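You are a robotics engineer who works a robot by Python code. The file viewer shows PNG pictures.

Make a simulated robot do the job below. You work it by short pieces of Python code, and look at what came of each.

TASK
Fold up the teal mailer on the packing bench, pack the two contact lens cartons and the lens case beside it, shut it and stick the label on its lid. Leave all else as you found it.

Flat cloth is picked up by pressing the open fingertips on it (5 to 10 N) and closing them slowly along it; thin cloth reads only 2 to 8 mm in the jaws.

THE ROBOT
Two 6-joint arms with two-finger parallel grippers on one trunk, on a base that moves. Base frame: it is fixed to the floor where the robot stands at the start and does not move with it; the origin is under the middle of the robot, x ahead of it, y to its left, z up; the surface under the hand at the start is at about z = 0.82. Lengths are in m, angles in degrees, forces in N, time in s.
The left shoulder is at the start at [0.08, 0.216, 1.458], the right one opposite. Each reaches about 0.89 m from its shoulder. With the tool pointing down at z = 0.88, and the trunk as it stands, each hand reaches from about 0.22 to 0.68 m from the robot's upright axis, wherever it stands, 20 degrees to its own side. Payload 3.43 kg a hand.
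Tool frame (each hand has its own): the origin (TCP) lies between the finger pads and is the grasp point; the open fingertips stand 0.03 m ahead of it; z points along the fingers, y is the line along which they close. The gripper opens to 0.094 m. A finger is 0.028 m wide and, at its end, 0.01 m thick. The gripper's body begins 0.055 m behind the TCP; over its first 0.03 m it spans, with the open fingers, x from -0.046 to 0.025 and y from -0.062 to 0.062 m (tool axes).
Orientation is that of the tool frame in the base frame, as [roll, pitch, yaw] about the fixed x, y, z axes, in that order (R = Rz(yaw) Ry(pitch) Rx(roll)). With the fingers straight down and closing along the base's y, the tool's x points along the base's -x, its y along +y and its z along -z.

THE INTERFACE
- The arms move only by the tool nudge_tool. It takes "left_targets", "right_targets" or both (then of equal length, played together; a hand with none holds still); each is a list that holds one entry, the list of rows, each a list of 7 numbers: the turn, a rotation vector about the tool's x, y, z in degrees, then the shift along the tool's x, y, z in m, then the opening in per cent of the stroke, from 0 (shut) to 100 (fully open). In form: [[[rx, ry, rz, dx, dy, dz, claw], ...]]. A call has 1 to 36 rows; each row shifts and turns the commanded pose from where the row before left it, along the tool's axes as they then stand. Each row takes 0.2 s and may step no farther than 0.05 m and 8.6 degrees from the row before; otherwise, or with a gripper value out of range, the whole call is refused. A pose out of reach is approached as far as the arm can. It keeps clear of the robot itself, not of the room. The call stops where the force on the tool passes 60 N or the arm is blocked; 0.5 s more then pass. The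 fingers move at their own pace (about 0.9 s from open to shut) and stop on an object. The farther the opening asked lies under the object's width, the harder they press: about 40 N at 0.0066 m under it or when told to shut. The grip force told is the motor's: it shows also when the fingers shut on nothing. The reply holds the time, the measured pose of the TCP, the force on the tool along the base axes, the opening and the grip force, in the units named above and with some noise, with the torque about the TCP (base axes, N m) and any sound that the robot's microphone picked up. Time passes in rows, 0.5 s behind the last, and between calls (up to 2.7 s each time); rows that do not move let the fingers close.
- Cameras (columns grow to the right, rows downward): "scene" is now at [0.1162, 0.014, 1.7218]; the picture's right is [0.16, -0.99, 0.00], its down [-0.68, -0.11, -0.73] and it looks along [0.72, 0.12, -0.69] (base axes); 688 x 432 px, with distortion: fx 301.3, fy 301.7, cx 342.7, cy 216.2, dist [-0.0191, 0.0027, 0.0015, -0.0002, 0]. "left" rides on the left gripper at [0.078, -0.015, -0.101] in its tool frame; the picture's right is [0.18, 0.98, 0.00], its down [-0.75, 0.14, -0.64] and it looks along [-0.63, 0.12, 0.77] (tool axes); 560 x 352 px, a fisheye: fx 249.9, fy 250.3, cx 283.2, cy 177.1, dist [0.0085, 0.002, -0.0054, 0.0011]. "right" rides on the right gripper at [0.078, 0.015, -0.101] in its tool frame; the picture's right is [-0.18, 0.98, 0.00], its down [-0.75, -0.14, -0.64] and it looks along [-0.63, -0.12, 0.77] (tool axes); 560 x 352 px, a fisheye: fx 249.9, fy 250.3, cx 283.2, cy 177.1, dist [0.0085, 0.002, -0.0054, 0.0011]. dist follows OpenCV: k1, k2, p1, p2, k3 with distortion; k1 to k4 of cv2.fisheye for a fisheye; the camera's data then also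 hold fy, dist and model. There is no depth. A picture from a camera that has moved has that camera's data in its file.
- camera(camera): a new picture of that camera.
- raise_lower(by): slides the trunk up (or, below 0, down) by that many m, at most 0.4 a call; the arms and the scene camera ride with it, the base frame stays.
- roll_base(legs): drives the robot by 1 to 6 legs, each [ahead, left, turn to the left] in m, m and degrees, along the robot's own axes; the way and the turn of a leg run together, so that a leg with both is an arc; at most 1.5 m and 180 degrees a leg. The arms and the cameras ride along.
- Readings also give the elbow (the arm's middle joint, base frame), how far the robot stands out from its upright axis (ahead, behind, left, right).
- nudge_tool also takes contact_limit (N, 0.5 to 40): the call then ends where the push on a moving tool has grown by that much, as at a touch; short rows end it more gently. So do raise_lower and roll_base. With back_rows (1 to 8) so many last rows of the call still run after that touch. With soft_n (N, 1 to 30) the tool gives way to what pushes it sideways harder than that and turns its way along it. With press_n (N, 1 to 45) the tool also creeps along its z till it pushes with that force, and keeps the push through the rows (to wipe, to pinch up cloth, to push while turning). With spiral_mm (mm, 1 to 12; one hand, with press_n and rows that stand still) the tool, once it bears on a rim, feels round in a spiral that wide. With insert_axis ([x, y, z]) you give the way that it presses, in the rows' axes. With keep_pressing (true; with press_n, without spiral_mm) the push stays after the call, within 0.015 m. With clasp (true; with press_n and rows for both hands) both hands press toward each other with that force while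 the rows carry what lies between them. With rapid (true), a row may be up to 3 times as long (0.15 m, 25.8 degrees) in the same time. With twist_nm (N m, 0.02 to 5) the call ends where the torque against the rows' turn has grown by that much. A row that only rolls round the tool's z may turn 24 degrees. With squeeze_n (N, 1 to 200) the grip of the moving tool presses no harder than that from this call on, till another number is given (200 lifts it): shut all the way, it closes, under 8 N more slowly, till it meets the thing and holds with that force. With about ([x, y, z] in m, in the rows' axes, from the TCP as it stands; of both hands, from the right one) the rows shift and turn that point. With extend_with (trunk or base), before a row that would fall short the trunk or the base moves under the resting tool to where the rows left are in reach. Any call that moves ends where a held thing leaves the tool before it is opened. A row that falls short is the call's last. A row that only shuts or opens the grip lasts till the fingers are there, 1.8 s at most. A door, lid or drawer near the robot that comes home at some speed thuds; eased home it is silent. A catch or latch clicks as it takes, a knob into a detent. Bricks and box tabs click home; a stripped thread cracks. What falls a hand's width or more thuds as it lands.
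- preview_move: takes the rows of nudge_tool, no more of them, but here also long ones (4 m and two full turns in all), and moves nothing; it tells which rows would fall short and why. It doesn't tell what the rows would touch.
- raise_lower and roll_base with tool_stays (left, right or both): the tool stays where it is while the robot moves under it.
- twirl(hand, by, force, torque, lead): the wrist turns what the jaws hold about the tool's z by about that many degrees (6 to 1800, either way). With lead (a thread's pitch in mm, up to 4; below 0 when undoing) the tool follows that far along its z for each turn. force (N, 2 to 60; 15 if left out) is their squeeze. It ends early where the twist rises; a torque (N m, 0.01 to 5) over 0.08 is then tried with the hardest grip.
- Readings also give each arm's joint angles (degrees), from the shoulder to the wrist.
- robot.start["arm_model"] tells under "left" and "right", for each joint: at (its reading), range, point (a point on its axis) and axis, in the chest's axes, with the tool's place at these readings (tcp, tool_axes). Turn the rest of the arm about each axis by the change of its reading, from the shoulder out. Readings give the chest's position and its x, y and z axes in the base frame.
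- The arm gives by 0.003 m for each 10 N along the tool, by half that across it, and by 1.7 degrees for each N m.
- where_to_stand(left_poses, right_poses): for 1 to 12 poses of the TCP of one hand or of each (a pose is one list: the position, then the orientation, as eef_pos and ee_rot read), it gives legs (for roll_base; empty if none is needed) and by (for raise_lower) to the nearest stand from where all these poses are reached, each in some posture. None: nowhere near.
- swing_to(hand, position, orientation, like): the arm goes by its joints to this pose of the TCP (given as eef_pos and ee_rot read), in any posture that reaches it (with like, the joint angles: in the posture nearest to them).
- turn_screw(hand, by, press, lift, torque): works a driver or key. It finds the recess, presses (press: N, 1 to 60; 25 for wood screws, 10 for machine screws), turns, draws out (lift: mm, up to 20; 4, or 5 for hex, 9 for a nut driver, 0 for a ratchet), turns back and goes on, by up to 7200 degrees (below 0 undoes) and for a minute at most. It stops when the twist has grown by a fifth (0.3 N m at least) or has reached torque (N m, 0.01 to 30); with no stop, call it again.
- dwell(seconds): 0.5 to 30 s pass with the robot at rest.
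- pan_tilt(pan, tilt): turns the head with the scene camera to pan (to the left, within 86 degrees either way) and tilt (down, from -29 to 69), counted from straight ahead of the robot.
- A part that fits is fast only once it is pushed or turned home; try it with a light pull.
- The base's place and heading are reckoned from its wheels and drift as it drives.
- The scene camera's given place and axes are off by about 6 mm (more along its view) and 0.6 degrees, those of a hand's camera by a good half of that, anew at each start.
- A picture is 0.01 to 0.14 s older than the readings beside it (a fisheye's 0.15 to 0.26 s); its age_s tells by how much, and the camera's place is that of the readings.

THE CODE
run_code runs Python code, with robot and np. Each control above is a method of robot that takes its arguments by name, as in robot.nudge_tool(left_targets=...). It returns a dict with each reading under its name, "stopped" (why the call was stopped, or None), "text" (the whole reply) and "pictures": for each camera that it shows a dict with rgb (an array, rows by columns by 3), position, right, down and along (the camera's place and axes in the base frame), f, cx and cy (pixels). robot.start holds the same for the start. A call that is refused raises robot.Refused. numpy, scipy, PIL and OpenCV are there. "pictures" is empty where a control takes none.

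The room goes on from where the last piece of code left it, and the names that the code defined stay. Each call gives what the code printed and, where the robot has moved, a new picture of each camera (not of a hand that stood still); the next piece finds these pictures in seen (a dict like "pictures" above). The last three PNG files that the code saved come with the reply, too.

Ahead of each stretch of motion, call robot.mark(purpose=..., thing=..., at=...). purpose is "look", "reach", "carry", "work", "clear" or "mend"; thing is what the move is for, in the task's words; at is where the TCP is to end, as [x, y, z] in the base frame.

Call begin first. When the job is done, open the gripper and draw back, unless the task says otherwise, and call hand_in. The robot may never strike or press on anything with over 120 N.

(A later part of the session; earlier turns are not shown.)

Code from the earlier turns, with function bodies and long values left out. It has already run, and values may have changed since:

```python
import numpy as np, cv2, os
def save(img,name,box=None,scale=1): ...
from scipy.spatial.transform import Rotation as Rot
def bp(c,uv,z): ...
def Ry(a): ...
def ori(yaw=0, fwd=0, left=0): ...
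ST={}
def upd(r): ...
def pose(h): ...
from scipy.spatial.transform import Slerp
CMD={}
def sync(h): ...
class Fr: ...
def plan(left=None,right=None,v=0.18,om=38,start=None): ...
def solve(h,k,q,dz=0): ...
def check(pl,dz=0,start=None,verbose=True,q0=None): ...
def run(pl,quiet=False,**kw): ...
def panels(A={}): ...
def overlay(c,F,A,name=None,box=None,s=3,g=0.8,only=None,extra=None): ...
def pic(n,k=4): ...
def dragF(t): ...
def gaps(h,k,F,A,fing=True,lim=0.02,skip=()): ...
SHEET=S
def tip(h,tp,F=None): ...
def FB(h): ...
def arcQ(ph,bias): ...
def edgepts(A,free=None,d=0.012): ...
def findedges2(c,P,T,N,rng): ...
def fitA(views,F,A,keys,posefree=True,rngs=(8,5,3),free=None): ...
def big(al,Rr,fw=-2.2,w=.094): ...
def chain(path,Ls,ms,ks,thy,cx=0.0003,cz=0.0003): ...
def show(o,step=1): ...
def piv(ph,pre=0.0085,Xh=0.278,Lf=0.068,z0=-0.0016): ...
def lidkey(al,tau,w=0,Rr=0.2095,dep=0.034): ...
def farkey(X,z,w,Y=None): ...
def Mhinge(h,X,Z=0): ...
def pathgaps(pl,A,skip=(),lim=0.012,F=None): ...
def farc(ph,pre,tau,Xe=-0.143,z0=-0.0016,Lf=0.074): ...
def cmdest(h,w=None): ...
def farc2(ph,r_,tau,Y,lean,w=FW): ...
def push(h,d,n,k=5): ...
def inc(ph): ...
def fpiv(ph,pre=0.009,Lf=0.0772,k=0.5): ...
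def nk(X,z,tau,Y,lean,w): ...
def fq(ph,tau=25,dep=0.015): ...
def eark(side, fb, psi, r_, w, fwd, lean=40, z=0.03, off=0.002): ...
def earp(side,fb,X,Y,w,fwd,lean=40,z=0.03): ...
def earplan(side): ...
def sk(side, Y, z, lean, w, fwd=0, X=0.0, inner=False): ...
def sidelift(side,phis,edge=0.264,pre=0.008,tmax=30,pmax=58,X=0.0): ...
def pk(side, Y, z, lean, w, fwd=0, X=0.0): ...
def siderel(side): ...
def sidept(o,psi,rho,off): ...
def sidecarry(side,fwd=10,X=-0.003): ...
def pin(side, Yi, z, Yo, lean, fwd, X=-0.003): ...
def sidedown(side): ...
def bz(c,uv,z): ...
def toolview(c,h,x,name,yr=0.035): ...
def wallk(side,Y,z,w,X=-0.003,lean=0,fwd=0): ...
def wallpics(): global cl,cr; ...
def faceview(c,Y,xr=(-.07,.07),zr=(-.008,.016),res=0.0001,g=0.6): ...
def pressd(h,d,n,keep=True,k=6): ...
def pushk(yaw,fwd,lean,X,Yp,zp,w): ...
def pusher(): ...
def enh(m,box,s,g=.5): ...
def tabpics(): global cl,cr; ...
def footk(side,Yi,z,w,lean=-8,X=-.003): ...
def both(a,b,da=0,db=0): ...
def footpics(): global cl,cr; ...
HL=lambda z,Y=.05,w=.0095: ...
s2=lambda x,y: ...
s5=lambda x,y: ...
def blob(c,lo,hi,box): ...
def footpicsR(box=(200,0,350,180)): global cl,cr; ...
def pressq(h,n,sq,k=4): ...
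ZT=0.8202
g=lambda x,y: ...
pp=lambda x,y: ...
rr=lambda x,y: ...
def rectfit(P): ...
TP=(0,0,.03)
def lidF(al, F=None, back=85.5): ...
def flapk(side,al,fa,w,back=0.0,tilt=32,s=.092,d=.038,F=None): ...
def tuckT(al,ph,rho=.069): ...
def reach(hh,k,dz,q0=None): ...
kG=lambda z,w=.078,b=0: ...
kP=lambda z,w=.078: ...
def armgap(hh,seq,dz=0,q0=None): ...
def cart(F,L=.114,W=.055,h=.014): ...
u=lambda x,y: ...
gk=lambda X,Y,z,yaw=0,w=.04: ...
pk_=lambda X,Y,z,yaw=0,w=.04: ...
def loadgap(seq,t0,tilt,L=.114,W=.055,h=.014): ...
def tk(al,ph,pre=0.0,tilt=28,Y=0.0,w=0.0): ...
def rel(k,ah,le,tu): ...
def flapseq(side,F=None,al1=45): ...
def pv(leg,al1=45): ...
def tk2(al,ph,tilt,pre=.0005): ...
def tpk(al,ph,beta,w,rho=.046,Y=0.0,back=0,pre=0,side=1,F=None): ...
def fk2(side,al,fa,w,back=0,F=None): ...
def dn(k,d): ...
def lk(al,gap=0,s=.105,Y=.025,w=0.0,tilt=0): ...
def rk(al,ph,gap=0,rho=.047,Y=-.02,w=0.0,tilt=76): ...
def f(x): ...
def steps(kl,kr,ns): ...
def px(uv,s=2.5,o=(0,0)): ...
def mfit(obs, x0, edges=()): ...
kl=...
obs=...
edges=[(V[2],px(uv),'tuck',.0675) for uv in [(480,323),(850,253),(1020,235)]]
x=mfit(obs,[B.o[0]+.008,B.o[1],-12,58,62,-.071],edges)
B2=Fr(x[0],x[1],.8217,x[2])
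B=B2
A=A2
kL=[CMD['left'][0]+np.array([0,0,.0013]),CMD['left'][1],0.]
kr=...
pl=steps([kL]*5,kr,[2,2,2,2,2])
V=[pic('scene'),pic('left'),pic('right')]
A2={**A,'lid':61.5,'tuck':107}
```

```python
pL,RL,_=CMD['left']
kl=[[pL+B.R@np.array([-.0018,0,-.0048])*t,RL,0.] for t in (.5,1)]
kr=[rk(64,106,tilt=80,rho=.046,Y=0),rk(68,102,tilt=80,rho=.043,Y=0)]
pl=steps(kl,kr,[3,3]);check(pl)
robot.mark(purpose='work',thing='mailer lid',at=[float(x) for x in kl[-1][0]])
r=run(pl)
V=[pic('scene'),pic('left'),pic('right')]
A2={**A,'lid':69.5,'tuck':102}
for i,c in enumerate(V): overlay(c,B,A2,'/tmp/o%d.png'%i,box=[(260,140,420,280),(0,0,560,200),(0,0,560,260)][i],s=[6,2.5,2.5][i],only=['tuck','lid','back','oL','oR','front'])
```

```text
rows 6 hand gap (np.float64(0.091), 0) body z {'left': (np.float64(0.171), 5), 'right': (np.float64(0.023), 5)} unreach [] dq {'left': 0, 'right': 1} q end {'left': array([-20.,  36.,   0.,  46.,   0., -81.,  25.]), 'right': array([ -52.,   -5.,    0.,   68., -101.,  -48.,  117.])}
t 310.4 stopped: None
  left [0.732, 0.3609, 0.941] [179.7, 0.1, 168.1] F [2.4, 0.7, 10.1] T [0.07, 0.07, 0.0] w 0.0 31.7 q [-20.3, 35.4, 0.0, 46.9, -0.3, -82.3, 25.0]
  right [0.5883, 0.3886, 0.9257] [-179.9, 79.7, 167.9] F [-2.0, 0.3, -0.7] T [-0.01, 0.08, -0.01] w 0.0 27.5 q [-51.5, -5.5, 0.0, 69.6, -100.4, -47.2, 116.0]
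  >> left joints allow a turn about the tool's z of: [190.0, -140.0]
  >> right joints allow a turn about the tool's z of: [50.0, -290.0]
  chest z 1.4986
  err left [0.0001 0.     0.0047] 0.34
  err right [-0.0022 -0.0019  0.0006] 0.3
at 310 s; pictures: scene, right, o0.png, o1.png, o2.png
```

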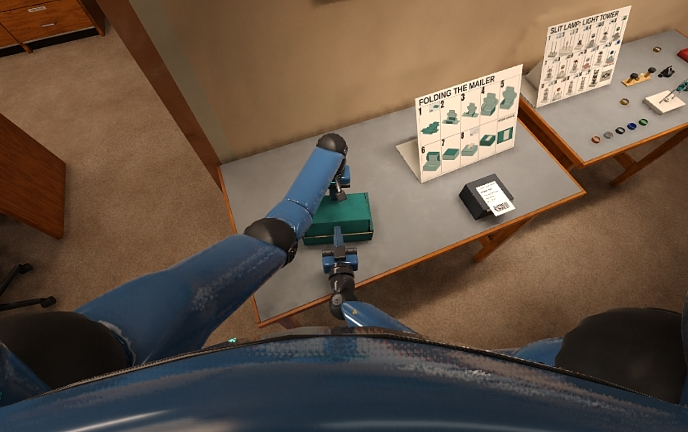

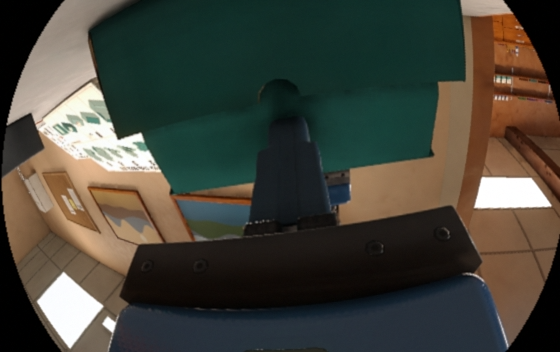

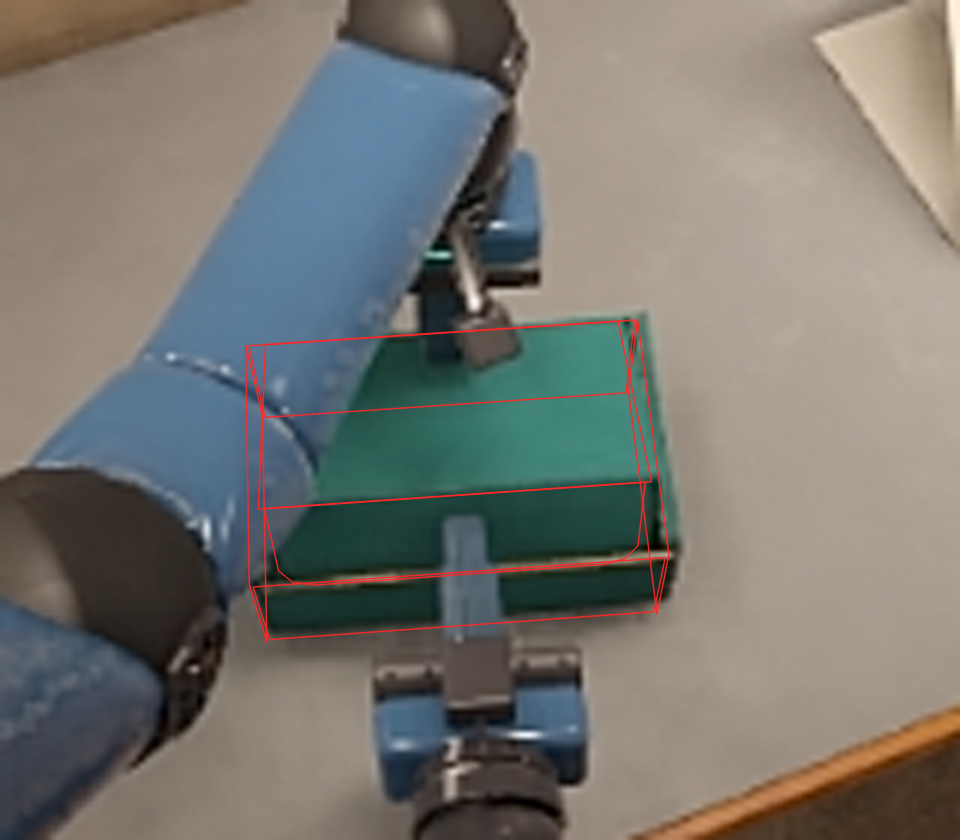

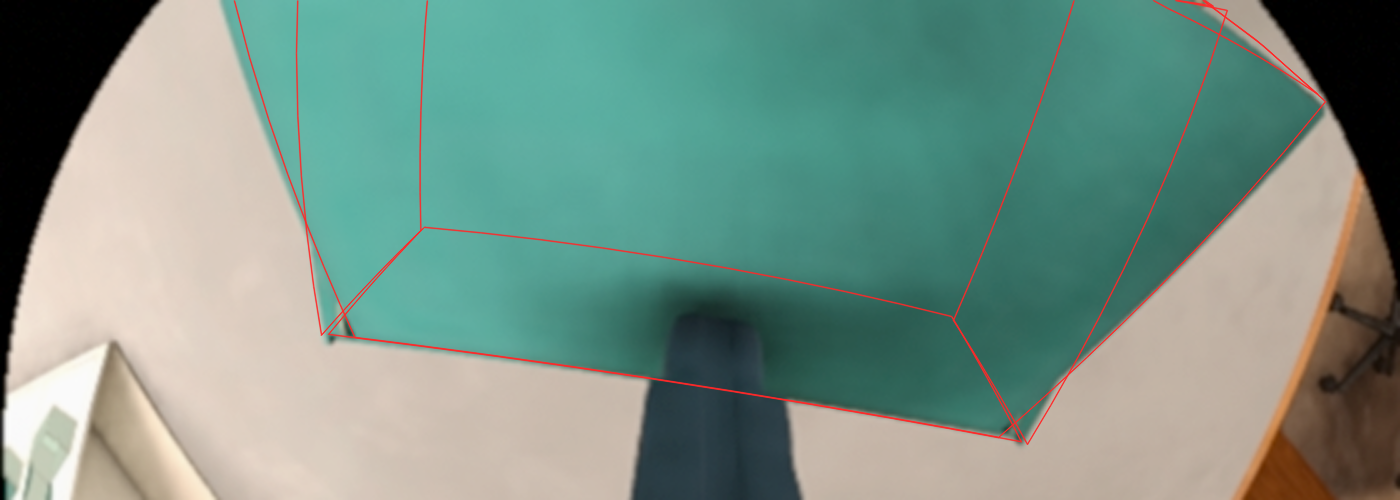

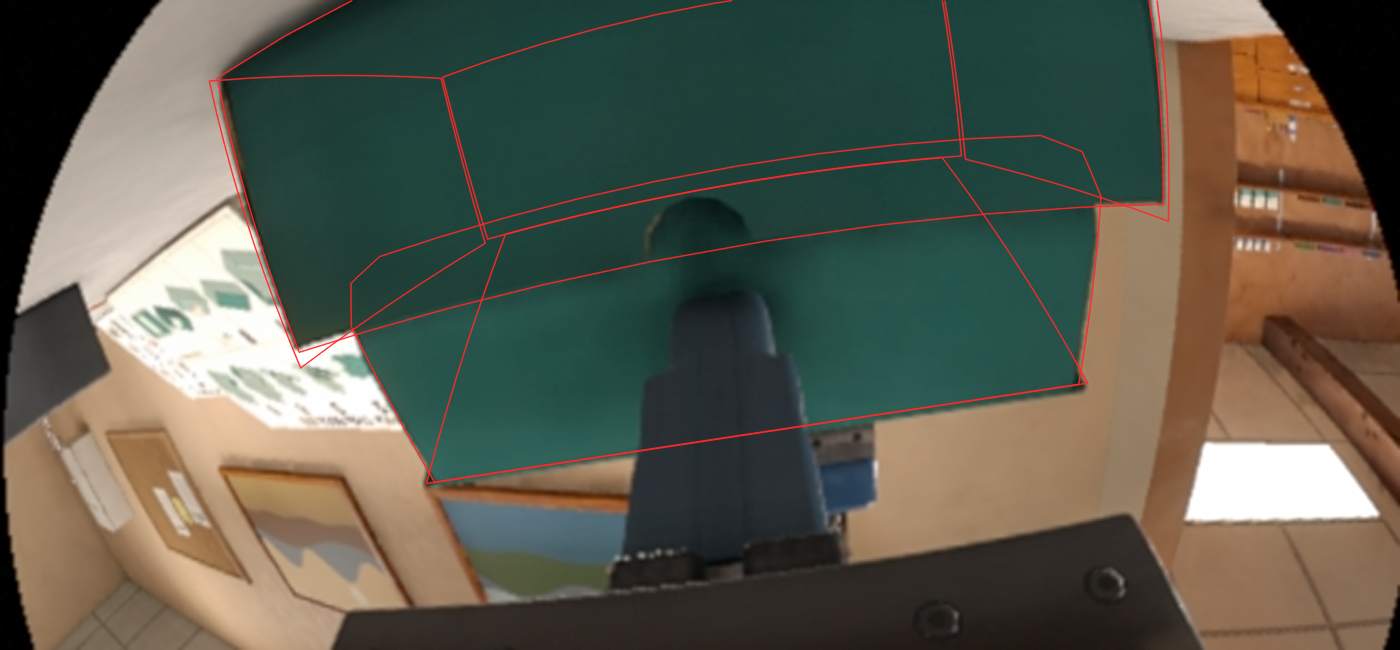

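```python
pL,RL,_=CMD['left'];pR,RR,_=CMD['right']
kl=[[pL+B.R@np.array([-.0016,0,-.0056])*t,RL,0.] for t in (.15,.55,.9,1,1)]
kr=[[pR+B.R@np.array([-.014,0,.004]),RR,0.],
    B.key([-.080,0,.112],ori(0,72,0),0.,(.014,0,.03)),
    B.key([-.068,0,.124],ori(0,66,0),0.,(.014,0,.03)),
    lk(78,.014,s=.12,Y=0,tilt=62),lk(78,.001,s=.12,Y=0,tilt=62)]
pl=steps(kl,kr,[1,2,1,1,1]);q=check(pl)
for k,al in zip(pl['right'],[69,71,73.5,77,78,78]): print(gaps('right',k,B,{**A,'lid':al+1.5,'tuck':92},lim=.03))
kr2=[lk(al,0,s=.12,Y=0,tilt=62) for al in (82,86,89)]
check({'right':kr2},q0=q,start={'left':kl[-1],'right':kr[-1]})
print(gaps('right',kr2[-1],B,{**A,'lid':91.5,'tuck':90},lim=.03))
```

```text
rows 6 hand gap (np.float64(0.046), 4) body z {'left': (np.float64(0.166), 3), 'right': (np.float64(0.027), 0)} unreach [] dq {'left': 0, 'right': 16} q end {'left': array([-20.,  35.,   0.,  45.,   0., -80.,  25.]), 'right': array([-46.,  -6.,   0.,  87., -58., -43.,  72.])}
{'front': 0.015, 'lid': 0.019, 'tuck': 0.009}
{'front': 0.027, 'lid': 0.017, 'tuck': 0.016}
{'lid': 0.021, 'tuck': 0.021}
{'lid': 0.02, 'tuck': 0.02}
{'lid': 0.015, 'tuck': 0.018}
{'lid': 0.003, 'tuck': 0.006}
rows 3 hand gap (np.float64(0.059), 0) body z {'right': (np.float64(0.064), 2)} unreach [] dq {'right': 2} q end {'right': array([-46.,  -5.,   0.,  82., -63., -41.,  78.])}
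{'front': 0.015, 'lid': 0.004, 'tuck': 0.009}
at 310 s; pictures: none, as the robot has not moved
```

```python
pl=steps(kl,kr,[1,2,2,2,2])
robot.mark(purpose='work',thing='mailer lid',at=[float(x) for x in kr2[-1][0]])
r=run(pl)
kr2=[lk(al,0,s=.12,Y=0,tilt=62) for al in (82,86,90,92.5)]
pl=plan(right=kr2,v=.025)
r=run(pl,contact_limit=9)
print(tip('right',(.014,0,.03),B))
V=[pic('scene'),pic('left'),pic('right')]
A2={**A,'lid':91.5,'tuck':90}
for i,c in enumerate(V): overlay(c,B,A2,'/tmp/o%d.png'%i,box=[(260,140,420,280),(0,0,560,200),(0,0,560,260)][i],s=[6,2.5,2.5][i],only=['lid','oL','oR','front'])
```

```text
t 313.2 stopped: None
  left [0.7296, 0.3608, 0.9342] [179.7, -0.1, 168.1] F [0.9, 0.8, 7.3] T [0.06, 0.09, -0.02] w 0.0 31.4 q [-20.4, 35.4, 0.0, 45.6, -0.2, -81.3, 25.0]
  right [0.6114, 0.3849, 0.9535] [180.0, 62.0, 168.0] F [1.3, 0.2, -0.3] T [0.02, 0.01, 0.02] w 0.0 27.5 q [-45.4, -6.7, 0.0, 87.9, -58.0, -43.0, 71.6]
  >> left joints allow a turn about the tool's z of: [190.0, -140.0]
  >> right joints allow a turn about the tool's z of: [100.0, -240.0]
  chest z 1.4985
  err left [-0.0007 -0.0004  0.0035] 0.34
  err right [-0.0013 -0.0007  0.0017] 0.24
t 315.2 stopped: None
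  left [0.7302, 0.361, 0.9304] [179.7, -0.1, 168.1] F [-0.2, -0.8, 0.5] T [0.04, 0.01, -0.02] w 0.0 31.1 q [-20.5, 35.2, 0.0, 45.4, -0.3, -80.8, 25.1]
  right [0.6097, 0.386, 0.9219] [180.0, 62.1, 168.0] F [0.1, 0.8, 2.5] T [-0.04, 0.01, 0.0] w 0.0 27.8 q [-45.9, -5.3, 0.0, 80.5, -64.1, -40.5, 79.9]
  >> right joints allow a turn about the tool's z of: [90.0, -250.0]
  chest z 1.4981
  err right [-0.0001 -0.0003  0.0013] 0.26
[-0.0489 -0.0002  0.0738]
at 315 s; pictures: scene, right, left, o0.png, o1.png, o2.png
```

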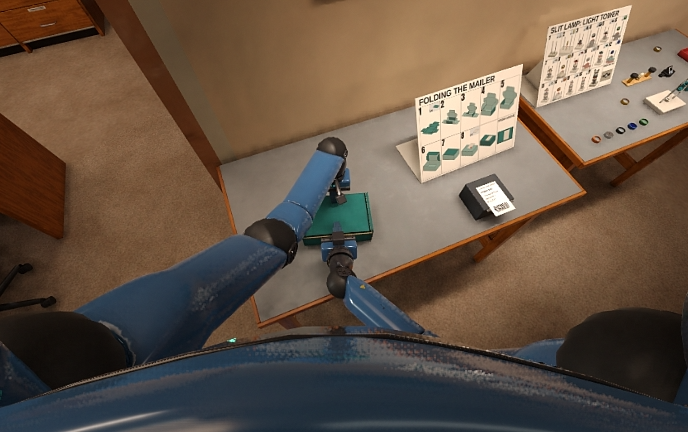

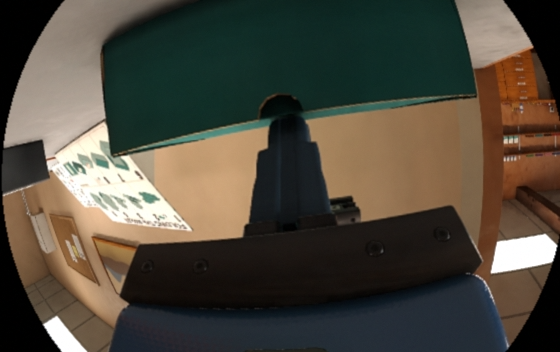

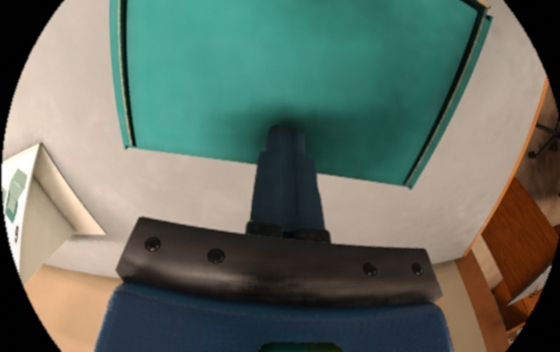

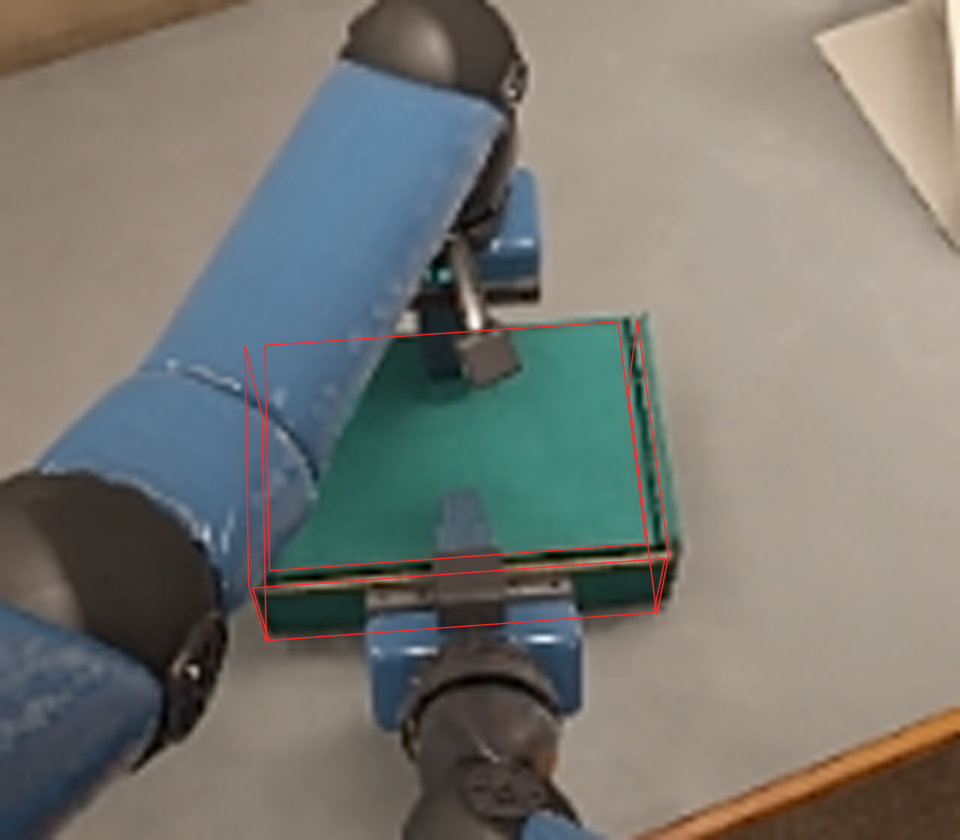

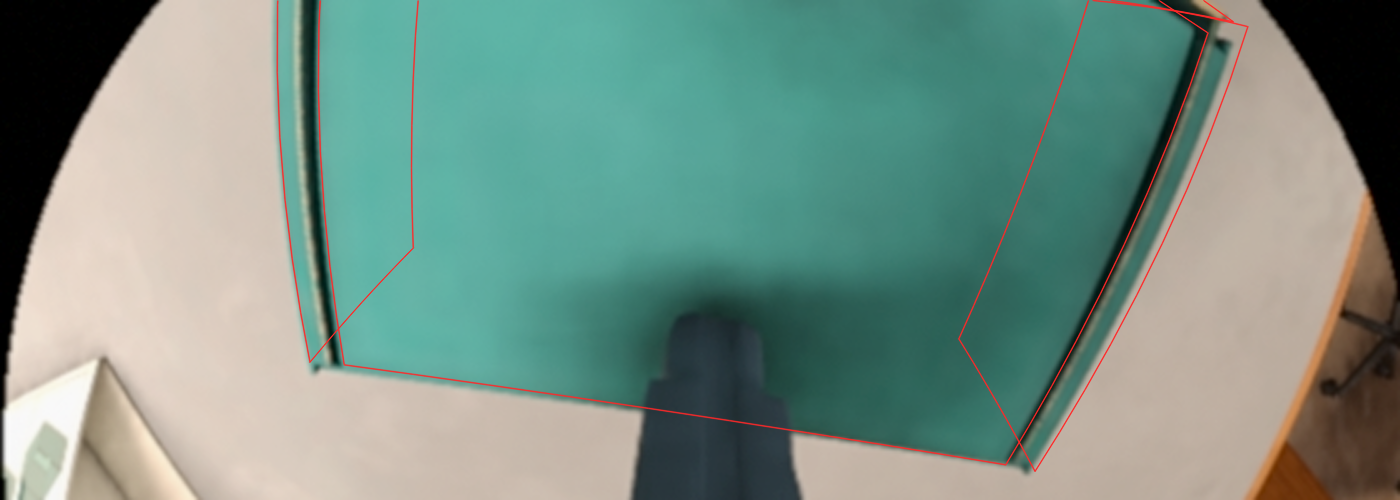

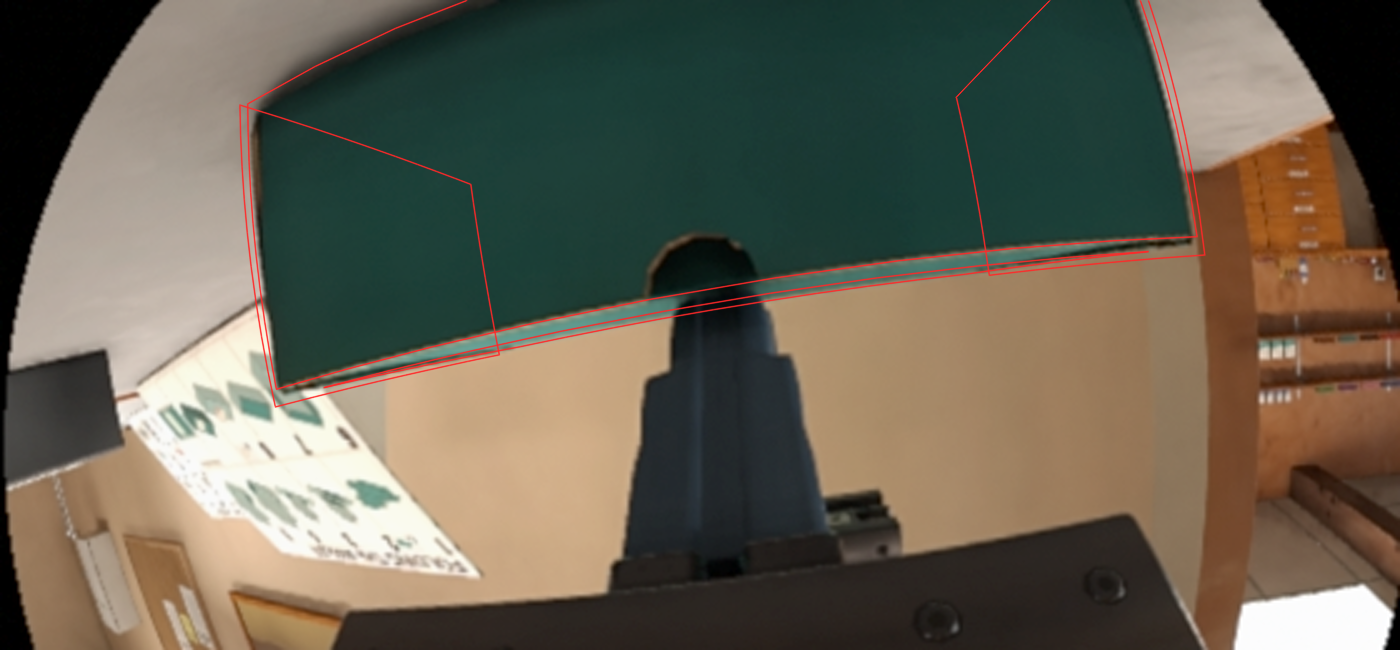

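```python
pl=plan(right=[lk(96.5,0,s=.12,Y=0,tilt=62)],v=.012)
r=run(pl,contact_limit=6)
print(tip('right',(.014,0,.03),B))
r=upd(robot.dwell(seconds=2));print(r['text'][:600])
```

```text
t 316.6 stopped: stopped in row 4 (right hand): the force on the tool changed by as much as was asked; the commanded pose now lies on the row's line, as far along as the tool got
  left [0.7306, 0.361, 0.9304] [179.7, -0.1, 168.1] F [0.0, 0.7, -0.5] T [0.0, 0.0, -0.03] w 0.0 31.2 q [-20.5, 35.2, 0.0, 45.4, -0.3, -80.8, 25.1]
  right [0.6096, 0.3848, 0.9202] [-179.9, 62.4, 168.1] F [-0.1, -0.7, 1.2] T [-0.02, 0.02, 0.0] w 0.0 27.5 q [-45.9, -5.2, 0.0, 80.0, -65.1, -40.3, 80.9]
  >> right joints allow a turn about the tool's z of: [90.0, -250.0]
  >> stopped in row 4 (right hand): the force on the tool changed by as much as was asked; the commanded pose now lies on the row's line, as far along as the tool got
  chest z 1.498
  err right [0. 0. 0.] 0.0
[-0.0486 -0.0014  0.0722]
time: 318.6
left_eef_pos: [0.7304, 0.361, 0.9304]
left_ee_rot: [179.7, -0.1, 168.1]
left_wrist_force: [0.8, 0.9, -0.9]
left_mean force: [0.07, 0.04, 0.07]
left_ft_torque: [0.01, -0.03, -0.04]
left_width: 0.0
left_finger_force: 31.3
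left_joint angles: [-20.5, 35.2, 0.0, 45.4, -0.3, -80.8, 25.1]
left_elbow: [0.4832, 0.5466, 1.2245]
right_eef_pos: [0.6094, 0.3848, 0.9204]
right_ee_rot: [180.0, 61.9, 167.9]
right_wrist_force: [-0.1, 0.0, 1.2]
right_mean force: [0.01, -0.01, 0.84]
right_ft_torque: [-0.02, 0.0, 0.02]
right_width: 0.0
right_finger_force: 28.0
right_joint angles: [-45.8, -5.2, 0.0, 80
at 319 s; pictures: scene
```

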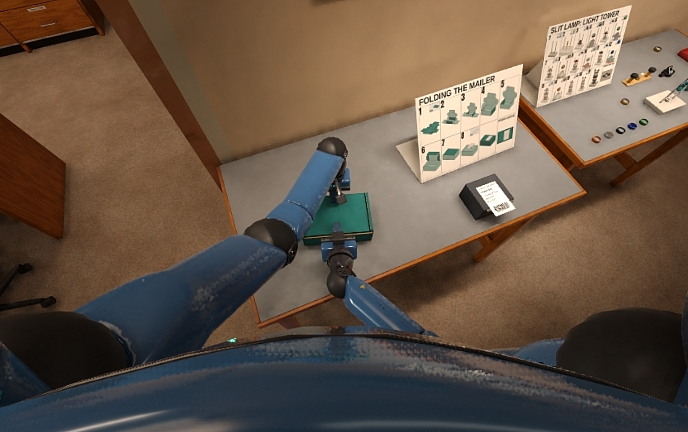

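```python
sync('left')
kl=[CMD['left'][0]+np.array([0,0,.014]),CMD['left'][1],0.];kr=[CMD['right'][0]+np.array([0,0,.020]),CMD['right'][1],0.]
robot.mark(purpose='clear',thing='mailer lid',at=[float(x) for x in kr[0]])
pl=plan(left=[kl],right=[kr],v=.03);r=run(pl)
V=[pic('scene'),pic('left'),pic('right')]
A2={**A,'lid':91.5,'tuck':90}
for i,c in enumerate(V): overlay(c,B,A2,'/tmp/o%d.png'%i,box=[(260,140,420,280),(0,0,560,200),(0,0,560,260)][i],s=[6,2.5,2.5][i],only=['lid','oL','oR','front'])
```

```text
t 319.9 stopped: None
  left [0.73, 0.3606, 0.945] [179.7, -0.1, 168.1] F [0.8, -0.2, 0.1] T [-0.01, 0.02, 0.0] w 0.0 30.7 q [-20.5, 34.3, 0.0, 49.6, -0.3, -84.1, 25.1]
  right [0.6104, 0.3845, 0.9397] [180.0, 61.9, 167.9] F [0.6, -0.4, 0.2] T [0.0, 0.01, -0.01] w 0.0 27.5 q [-45.7, -6.3, 0.0, 85.1, -60.1, -42.1, 74.7]
  >> left joints allow a turn about the tool's z of: [190.0, -140.0]
  >> right joints allow a turn about the tool's z of: [90.0, -240.0]
  chest z 1.4981
  err left [-0.0004 -0.0004  0.0006] 0.0
  err right [ 0.0008 -0.0003 -0.0005] 0.51
at 320 s; pictures: scene, right, left, o0.png, o1.png, o2.png
```

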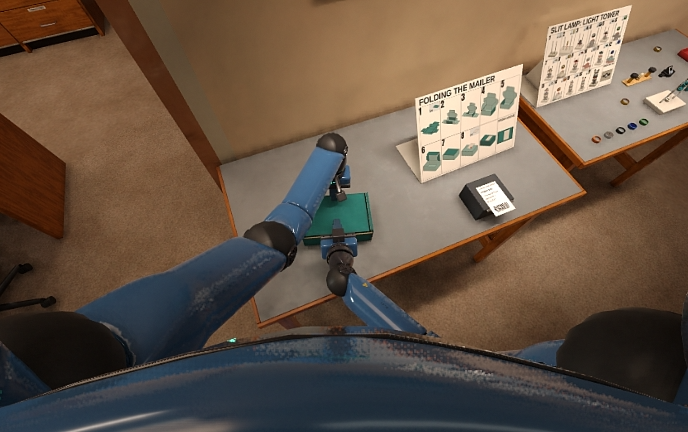

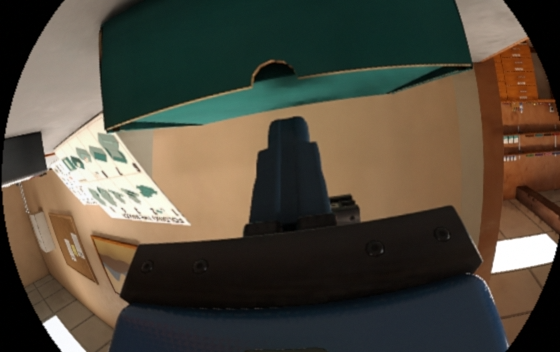

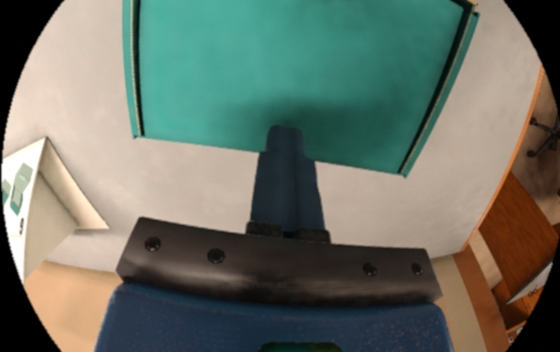

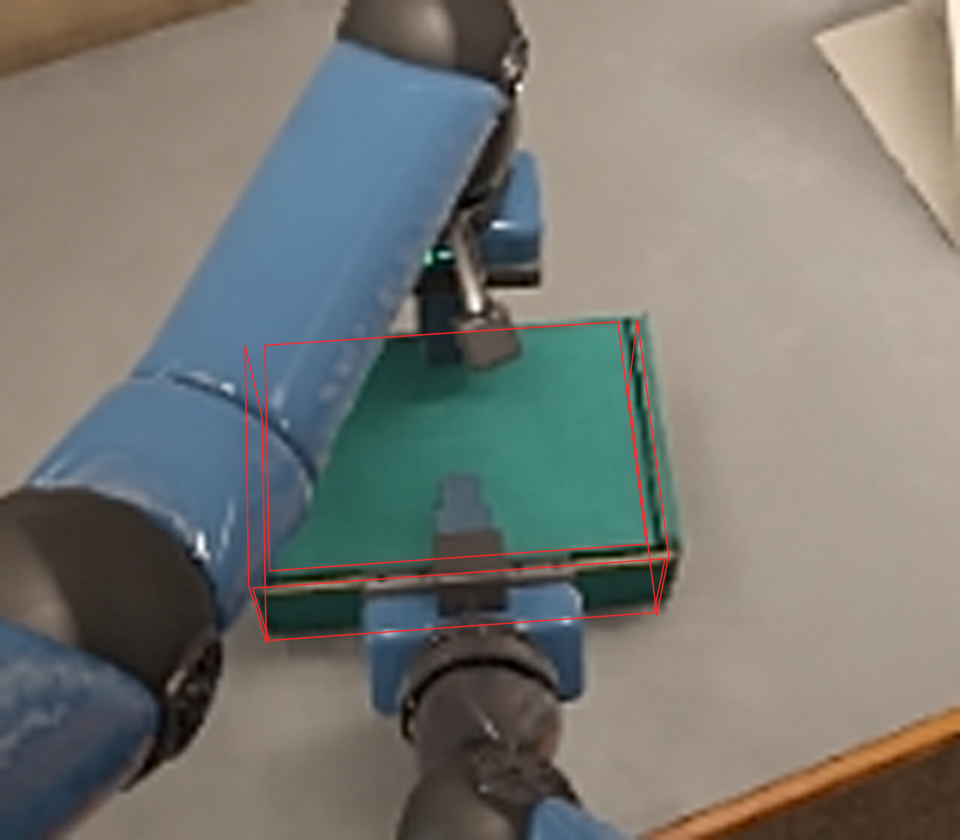

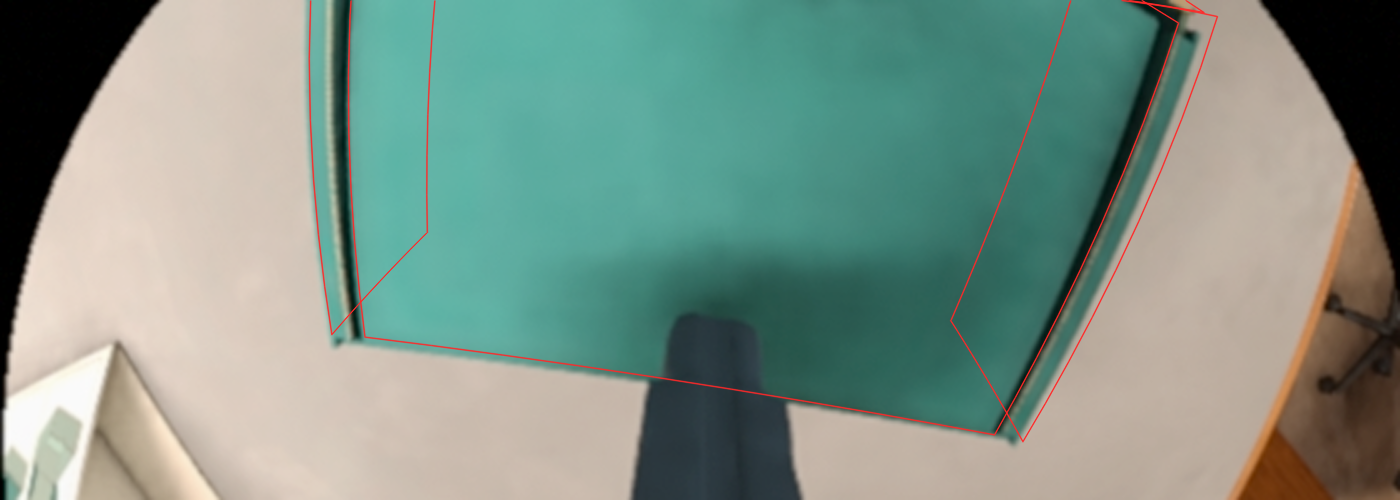

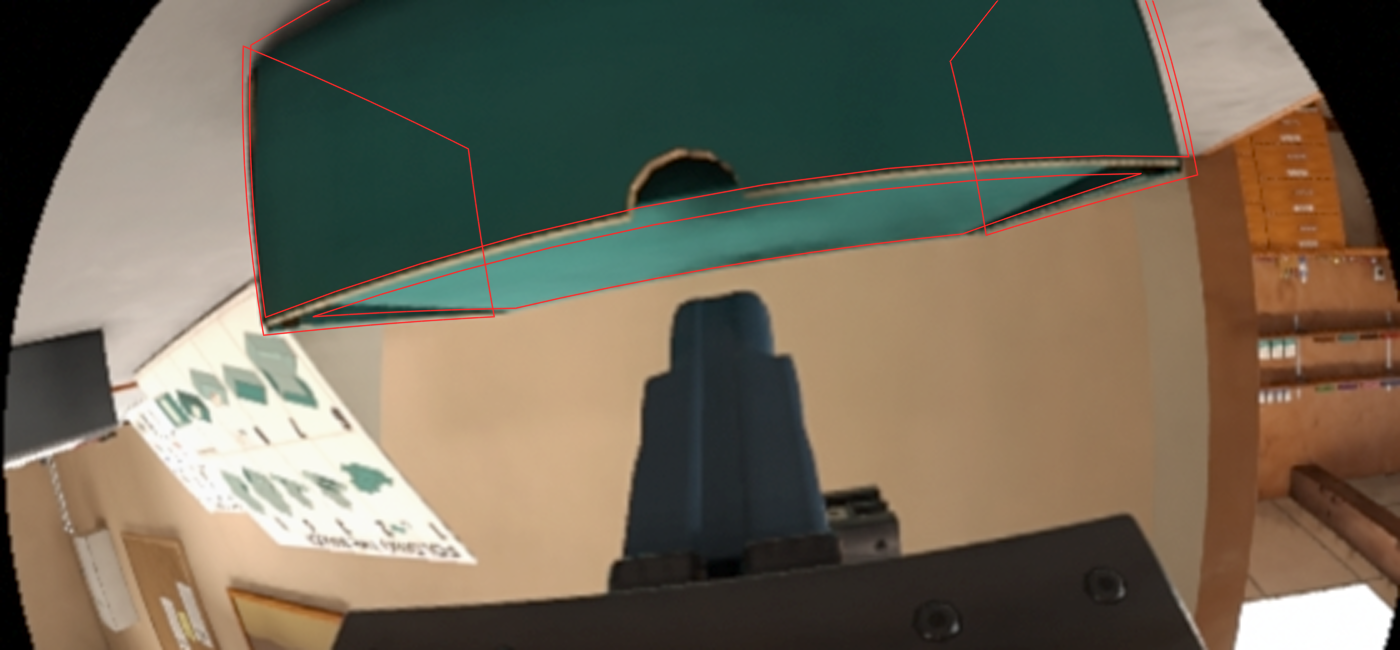

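```python
cs=pic('scene',8)
save(cs['rgb'],'/tmp/a.png',(445,160,535,235),12)
save(cs['rgb'],'/tmp/b.png',(410,60,530,185),8)
import glob;print(sorted(glob.glob('/tmp/*.png'))[:50]);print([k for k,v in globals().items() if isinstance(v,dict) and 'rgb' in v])
```

```text
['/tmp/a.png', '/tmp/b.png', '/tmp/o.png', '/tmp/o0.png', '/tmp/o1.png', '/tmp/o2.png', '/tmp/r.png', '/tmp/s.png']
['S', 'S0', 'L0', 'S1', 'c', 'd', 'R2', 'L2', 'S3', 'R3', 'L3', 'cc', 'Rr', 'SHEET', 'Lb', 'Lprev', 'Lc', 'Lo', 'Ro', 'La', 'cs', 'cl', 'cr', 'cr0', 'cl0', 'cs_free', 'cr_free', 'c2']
at 320 s; pictures: a.png, b.png
```

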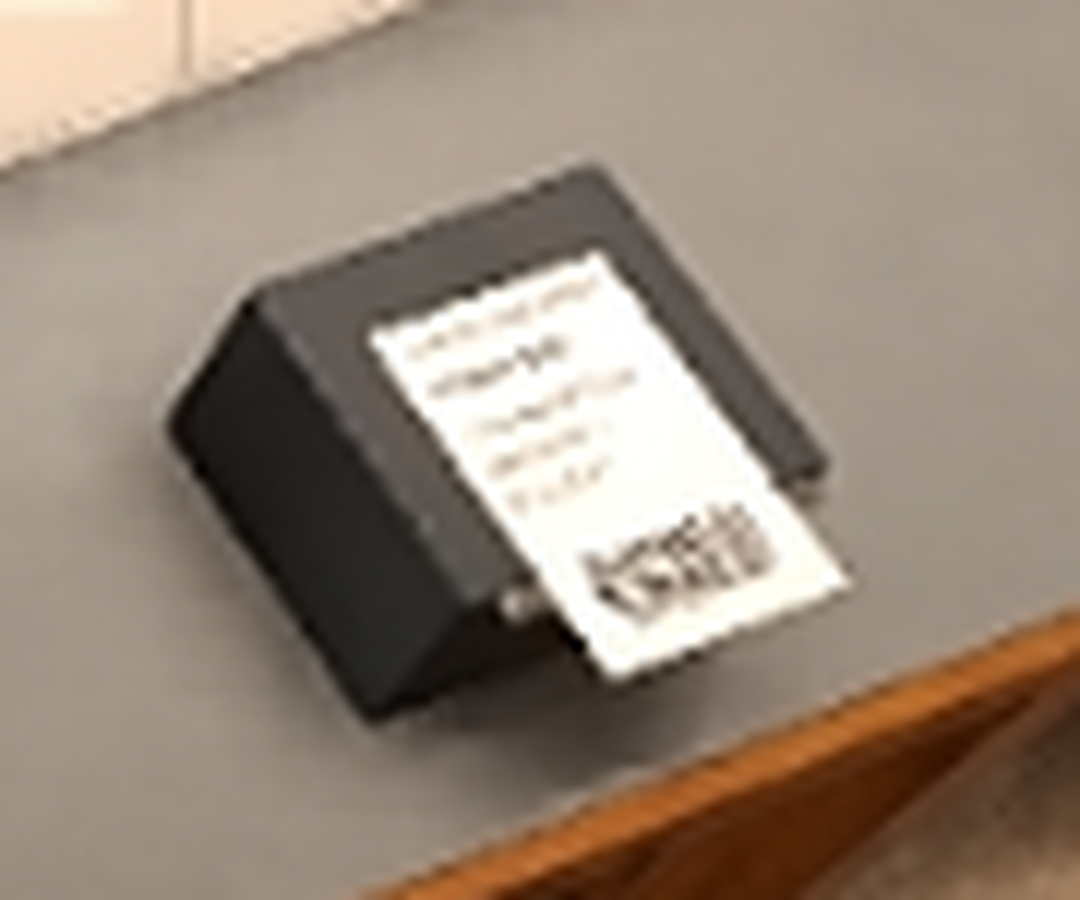

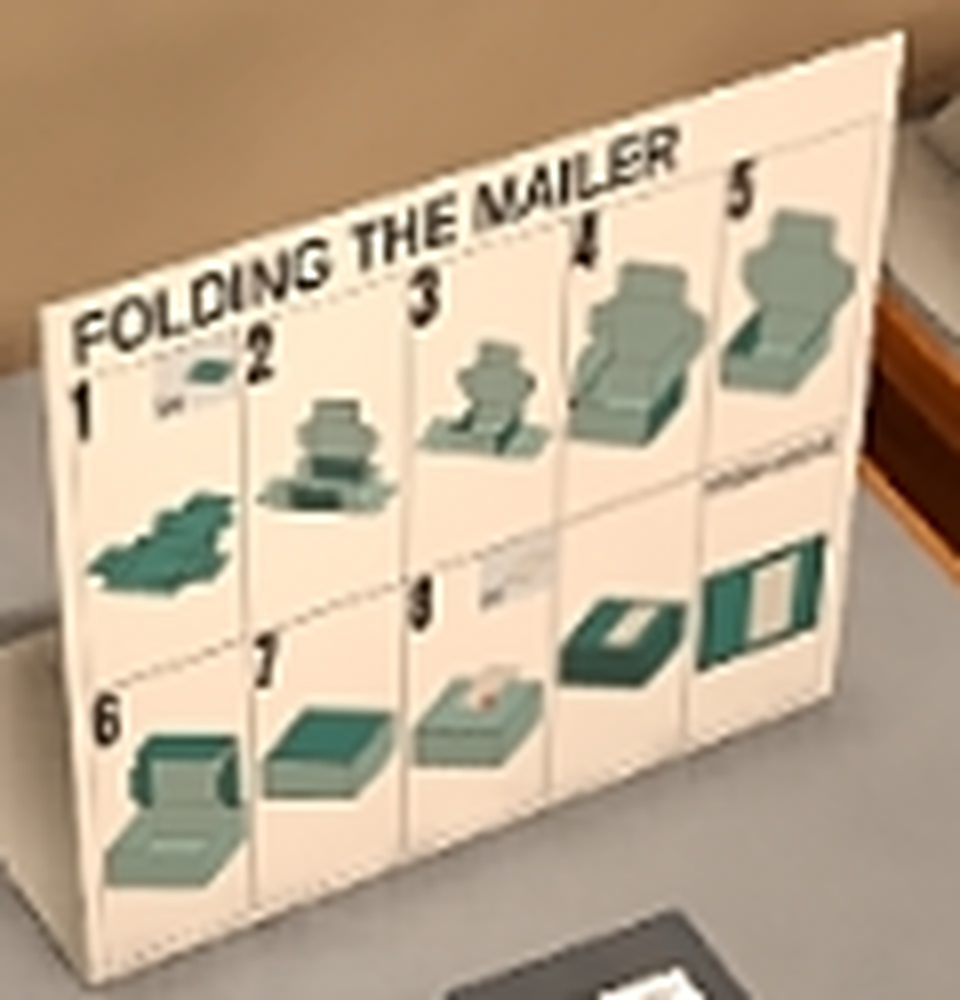

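```python
save(SHEET['rgb'],'/tmp/b.png',None,2.5)
P12=lambda u,v:px((u,v),12,(445,160))
bot=[bp(cs,P12(*uv),ZT) for uv in [(167,428),(368,722)]];print(bot)
for h in (.055,.06,.065,.07,.075):
    print(h,[bp(cs,P12(*uv),ZT+h)[:2].round(4).tolist() for uv in [(255,292),(468,602),(596,160),(831,462)]])
for h in (.06,.07):
    L=[bp(cs,P12(*uv),ZT+h) for uv in [(368,332),(604,249),(852,581),(614,684)]]
    print(h,np.round(L,4).tolist(),[np.linalg.norm(L[i]-L[(i+1)%4]).round(4) for i in range(4)])
```

```text
[array([ 0.6646, -0.0827,  0.8202]), array([ 0.5594, -0.0931,  0.8202])]
0.055 [[0.6734, -0.0944], [0.5656, -0.1031], [0.6865, -0.2124], [0.5763, -0.2233]]
0.06 [[0.6709, -0.0911], [0.5638, -0.0997], [0.684, -0.2084], [0.5744, -0.2192]]
0.065 [[0.6684, -0.0878], [0.5619, -0.0964], [0.6814, -0.2045], [0.5725, -0.2152]]
0.07 [[0.666, -0.0845], [0.56, -0.093], [0.6788, -0.2005], [0.5705, -0.2111]]
0.075 [[0.6635, -0.0812], [0.5582, -0.0897], [0.6763, -0.1965], [0.5686, -0.2071]]
0.06 [[0.6496, -0.1156, 0.8802], [0.6556, -0.1947, 0.8802], [0.5394, -0.2043, 0.8802], [0.53, -0.1252, 0.8802]] [np.float64(0.0793), np.float64(0.1166), np.float64(0.0797), np.float64(0.12)]
0.07 [[0.6449, -0.1087, 0.8902], [0.6508, -0.1869, 0.8902], [0.536, -0.1964, 0.8902], [0.5267, -0.1182, 0.8902]] [np.float64(0.0784), np.float64(0.1152), np.float64(0.0788), np.float64(0.1186)]
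at 320 s; pictures: b.png
```

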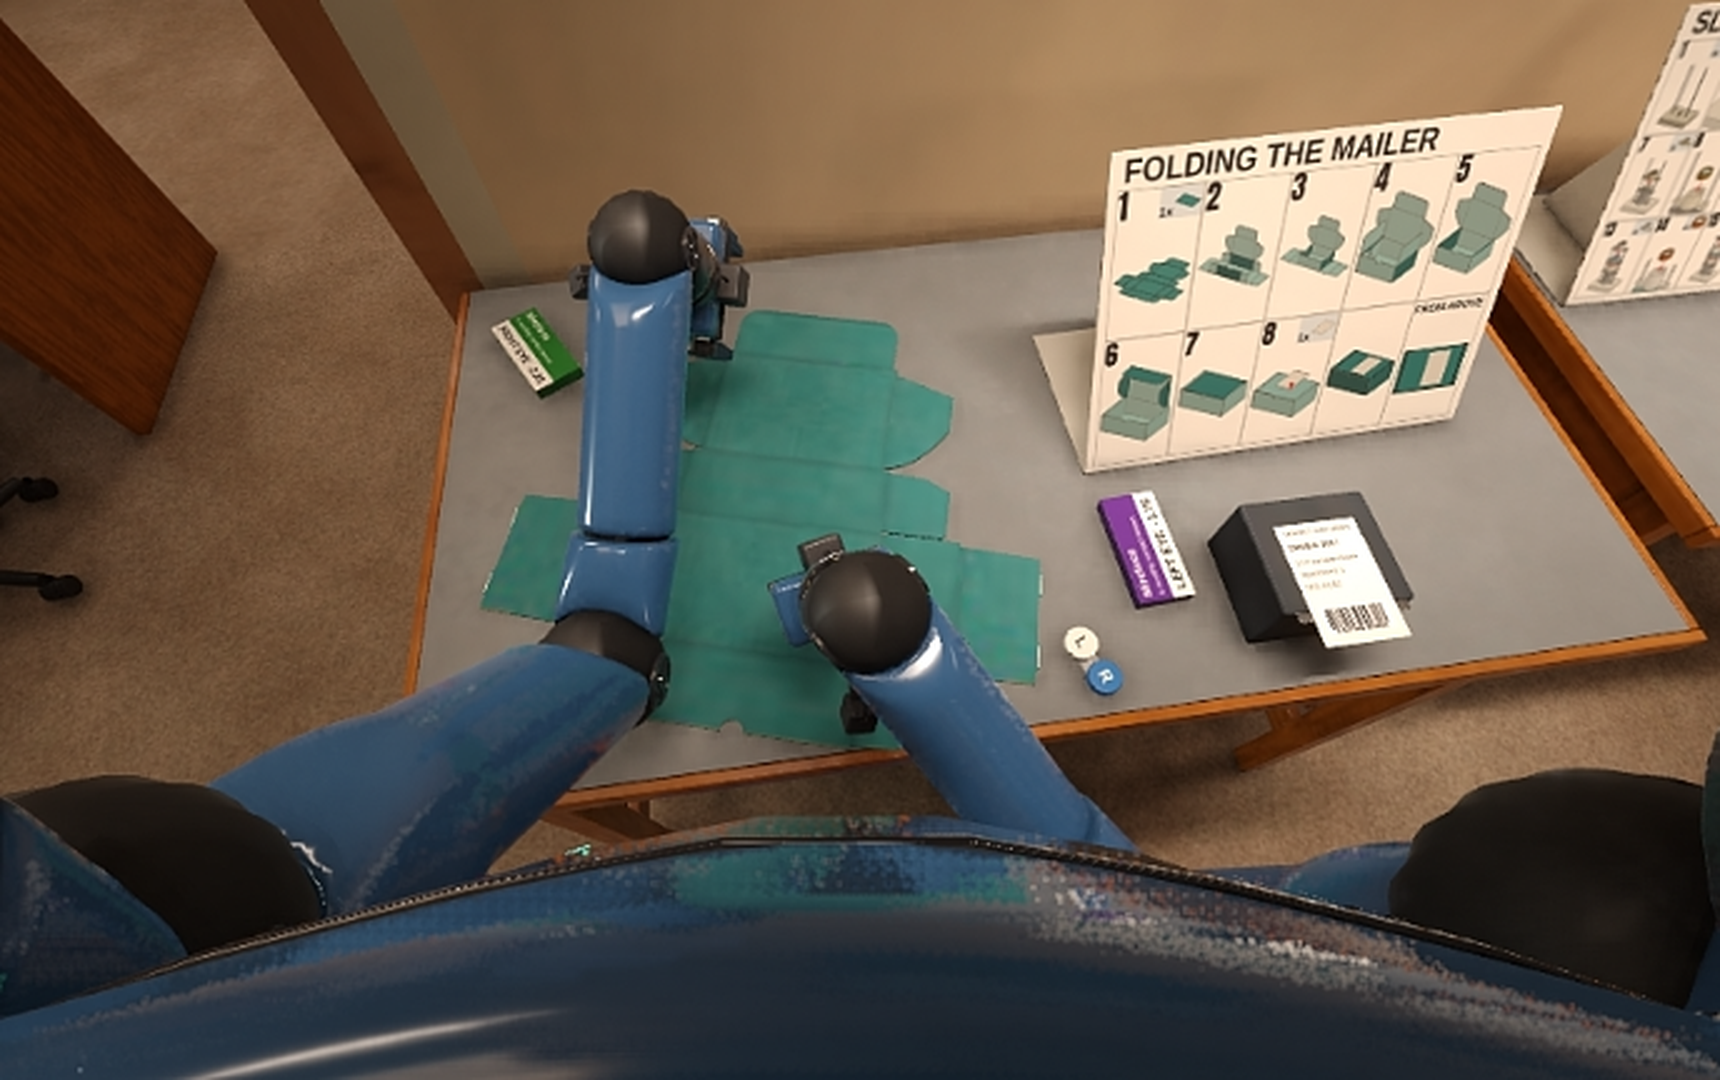

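```python
FL=Fr(0.5312,-0.157,ZT+.0712,4.8)   # middle of the label's near edge
def labk(F,x,z=0,w=.03,pitch=0,Y=0,roll=90):
    Rt=F.R@Ry(pitch)@ori(roll,90,0);return [F.P([x,Y,z])-Rt@np.array(TP),Rt,w]
print(labk(FL,0)[1].round(2))
for dz in (-.08,-.12,-.16,-.2):
  for roll in (90,-90):
    q=np.array(ST['right_joint angles']);out=[]
    for k in [labk(B,-.04,.095,pitch=10,Y=-.02,roll=roll),labk(FL,-.03,.05,Y=.25,roll=roll),labk(FL,-.035,roll=roll),labk(FL,.018,roll=roll)]:
        for _ in range(1):
            p0,R0=(pose('right') if not out else kprev[:2]);S_=Slerp([0,1],Rot.from_matrix([R0,k[1]]))
            for t in np.linspace(.1,1,10): q,e=solve('right',[p0+(k[0]-p0)*t,S_(t).as_matrix(),0],q,dz)
        kprev=k;out.append(str(q.round().astype(int).tolist())+('!%.3f'%e if e>1.5e-3 else ''))
    print(dz,roll,*out)
  for X in (.06,-.04):
    q,e=solve('left',B.key([X,-.02,.10],ori(0,0,0),0,TP),np.array(ST['left_joint angles']),dz);print('   left',q.round(),round(e,3))
```

```text
[[ 0.08 -0.    1.  ]
 [-1.    0.    0.08]
 [-0.   -1.   -0.  ]]
-0.08 90 [-46, -11, 0, 90, -88, -41, 6] [73, -19, 0, 40, -164, -109, 145]!0.673 [79, -1, 0, 25, -164, -94, 114]!0.730 [66, 26, 0, 2, -164, -105, 106]!0.657
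-0.08 -90 [-46, -11, 0, 90, -87, -41, 172]!0.070 [53, -18, 0, 93, -86, 75, 164] [62, 31, 0, 22, -86, 84, 143]!0.017 [56, 32, 0, 22, -82, 78, 143]!0.022
   left [-22.  36.   0.  63.   0. -99.  26.] 0.0
   left [ -27.   20.    0.   88.    0. -109.   32.] 0.0
-0.12 90 [-46, -12, 0, 98, -79, -42, -5] [55, -28, 0, 59, -164, -104, 119]!0.653 [79, -2, 0, 32, -164, -95, 120]!0.725 [68, 6, 0, 27, -164, -90, 122]!0.666
-0.12 -90 [-46, -12, 0, 98, -79, -42, 172]!0.014 [53, -20, 0, 102, -88, 75, 171] [62, 28, 0, 34, -87, 84, 152] [56, 31, 0, 27, -83, 79, 148]
   left [ -22.   36.    0.   69.    0. -105.   26.] 0.0
   left [ -27.   22.    0.   93.    0. -115.   32.] 0.0
-0.16 90 [-46, -13, 0, 106, -72, -44, -15] [53, -21, 0, 110, -90, 74, -2] [62, 22, 0, 52, -88, 84, -16] [56, 24, 0, 49, -86, 78, -18]
-0.16 -90 [-46, -13, 0, 106, -72, -44, 165] [53, -21, 0, 110, -90, 74, 172]!0.033 [62, 22, 0, 52, -88, 84, 164] [56, 24, 0, 49, -86, 78, 162]
   left [ -22.   38.    0.   74.    0. -112.   26.] 0.0
   left [ -27.   24.    0.   97.    0. -115.   32.] 0.042
-0.2 90 [-46, -13, 0, 113, -65, -46, -25] [53, -22, 0, 117, 88, -74, -172]!0.012 [62, 19, 0, 64, 91, -83, -172]!0.079 [56, 21, 0, 61, 92, -77, -172]!0.085
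-0.2 -90 [-46, -13, 0, 113, -65, -46, 155] [53, -22, 0, 117, 88, -74, 6] [62, 19, 0, 64, 91, -83, -7] [56, 21, 0, 61, 92, -77, -8]
   left [ -22.   40.    0.   77.    0. -115.   26.] 0.014
   left [ -27.   27.    0.  101.    0. -115.   32.] 0.085
at 320 s; pictures: none, as the robot has not moved
```

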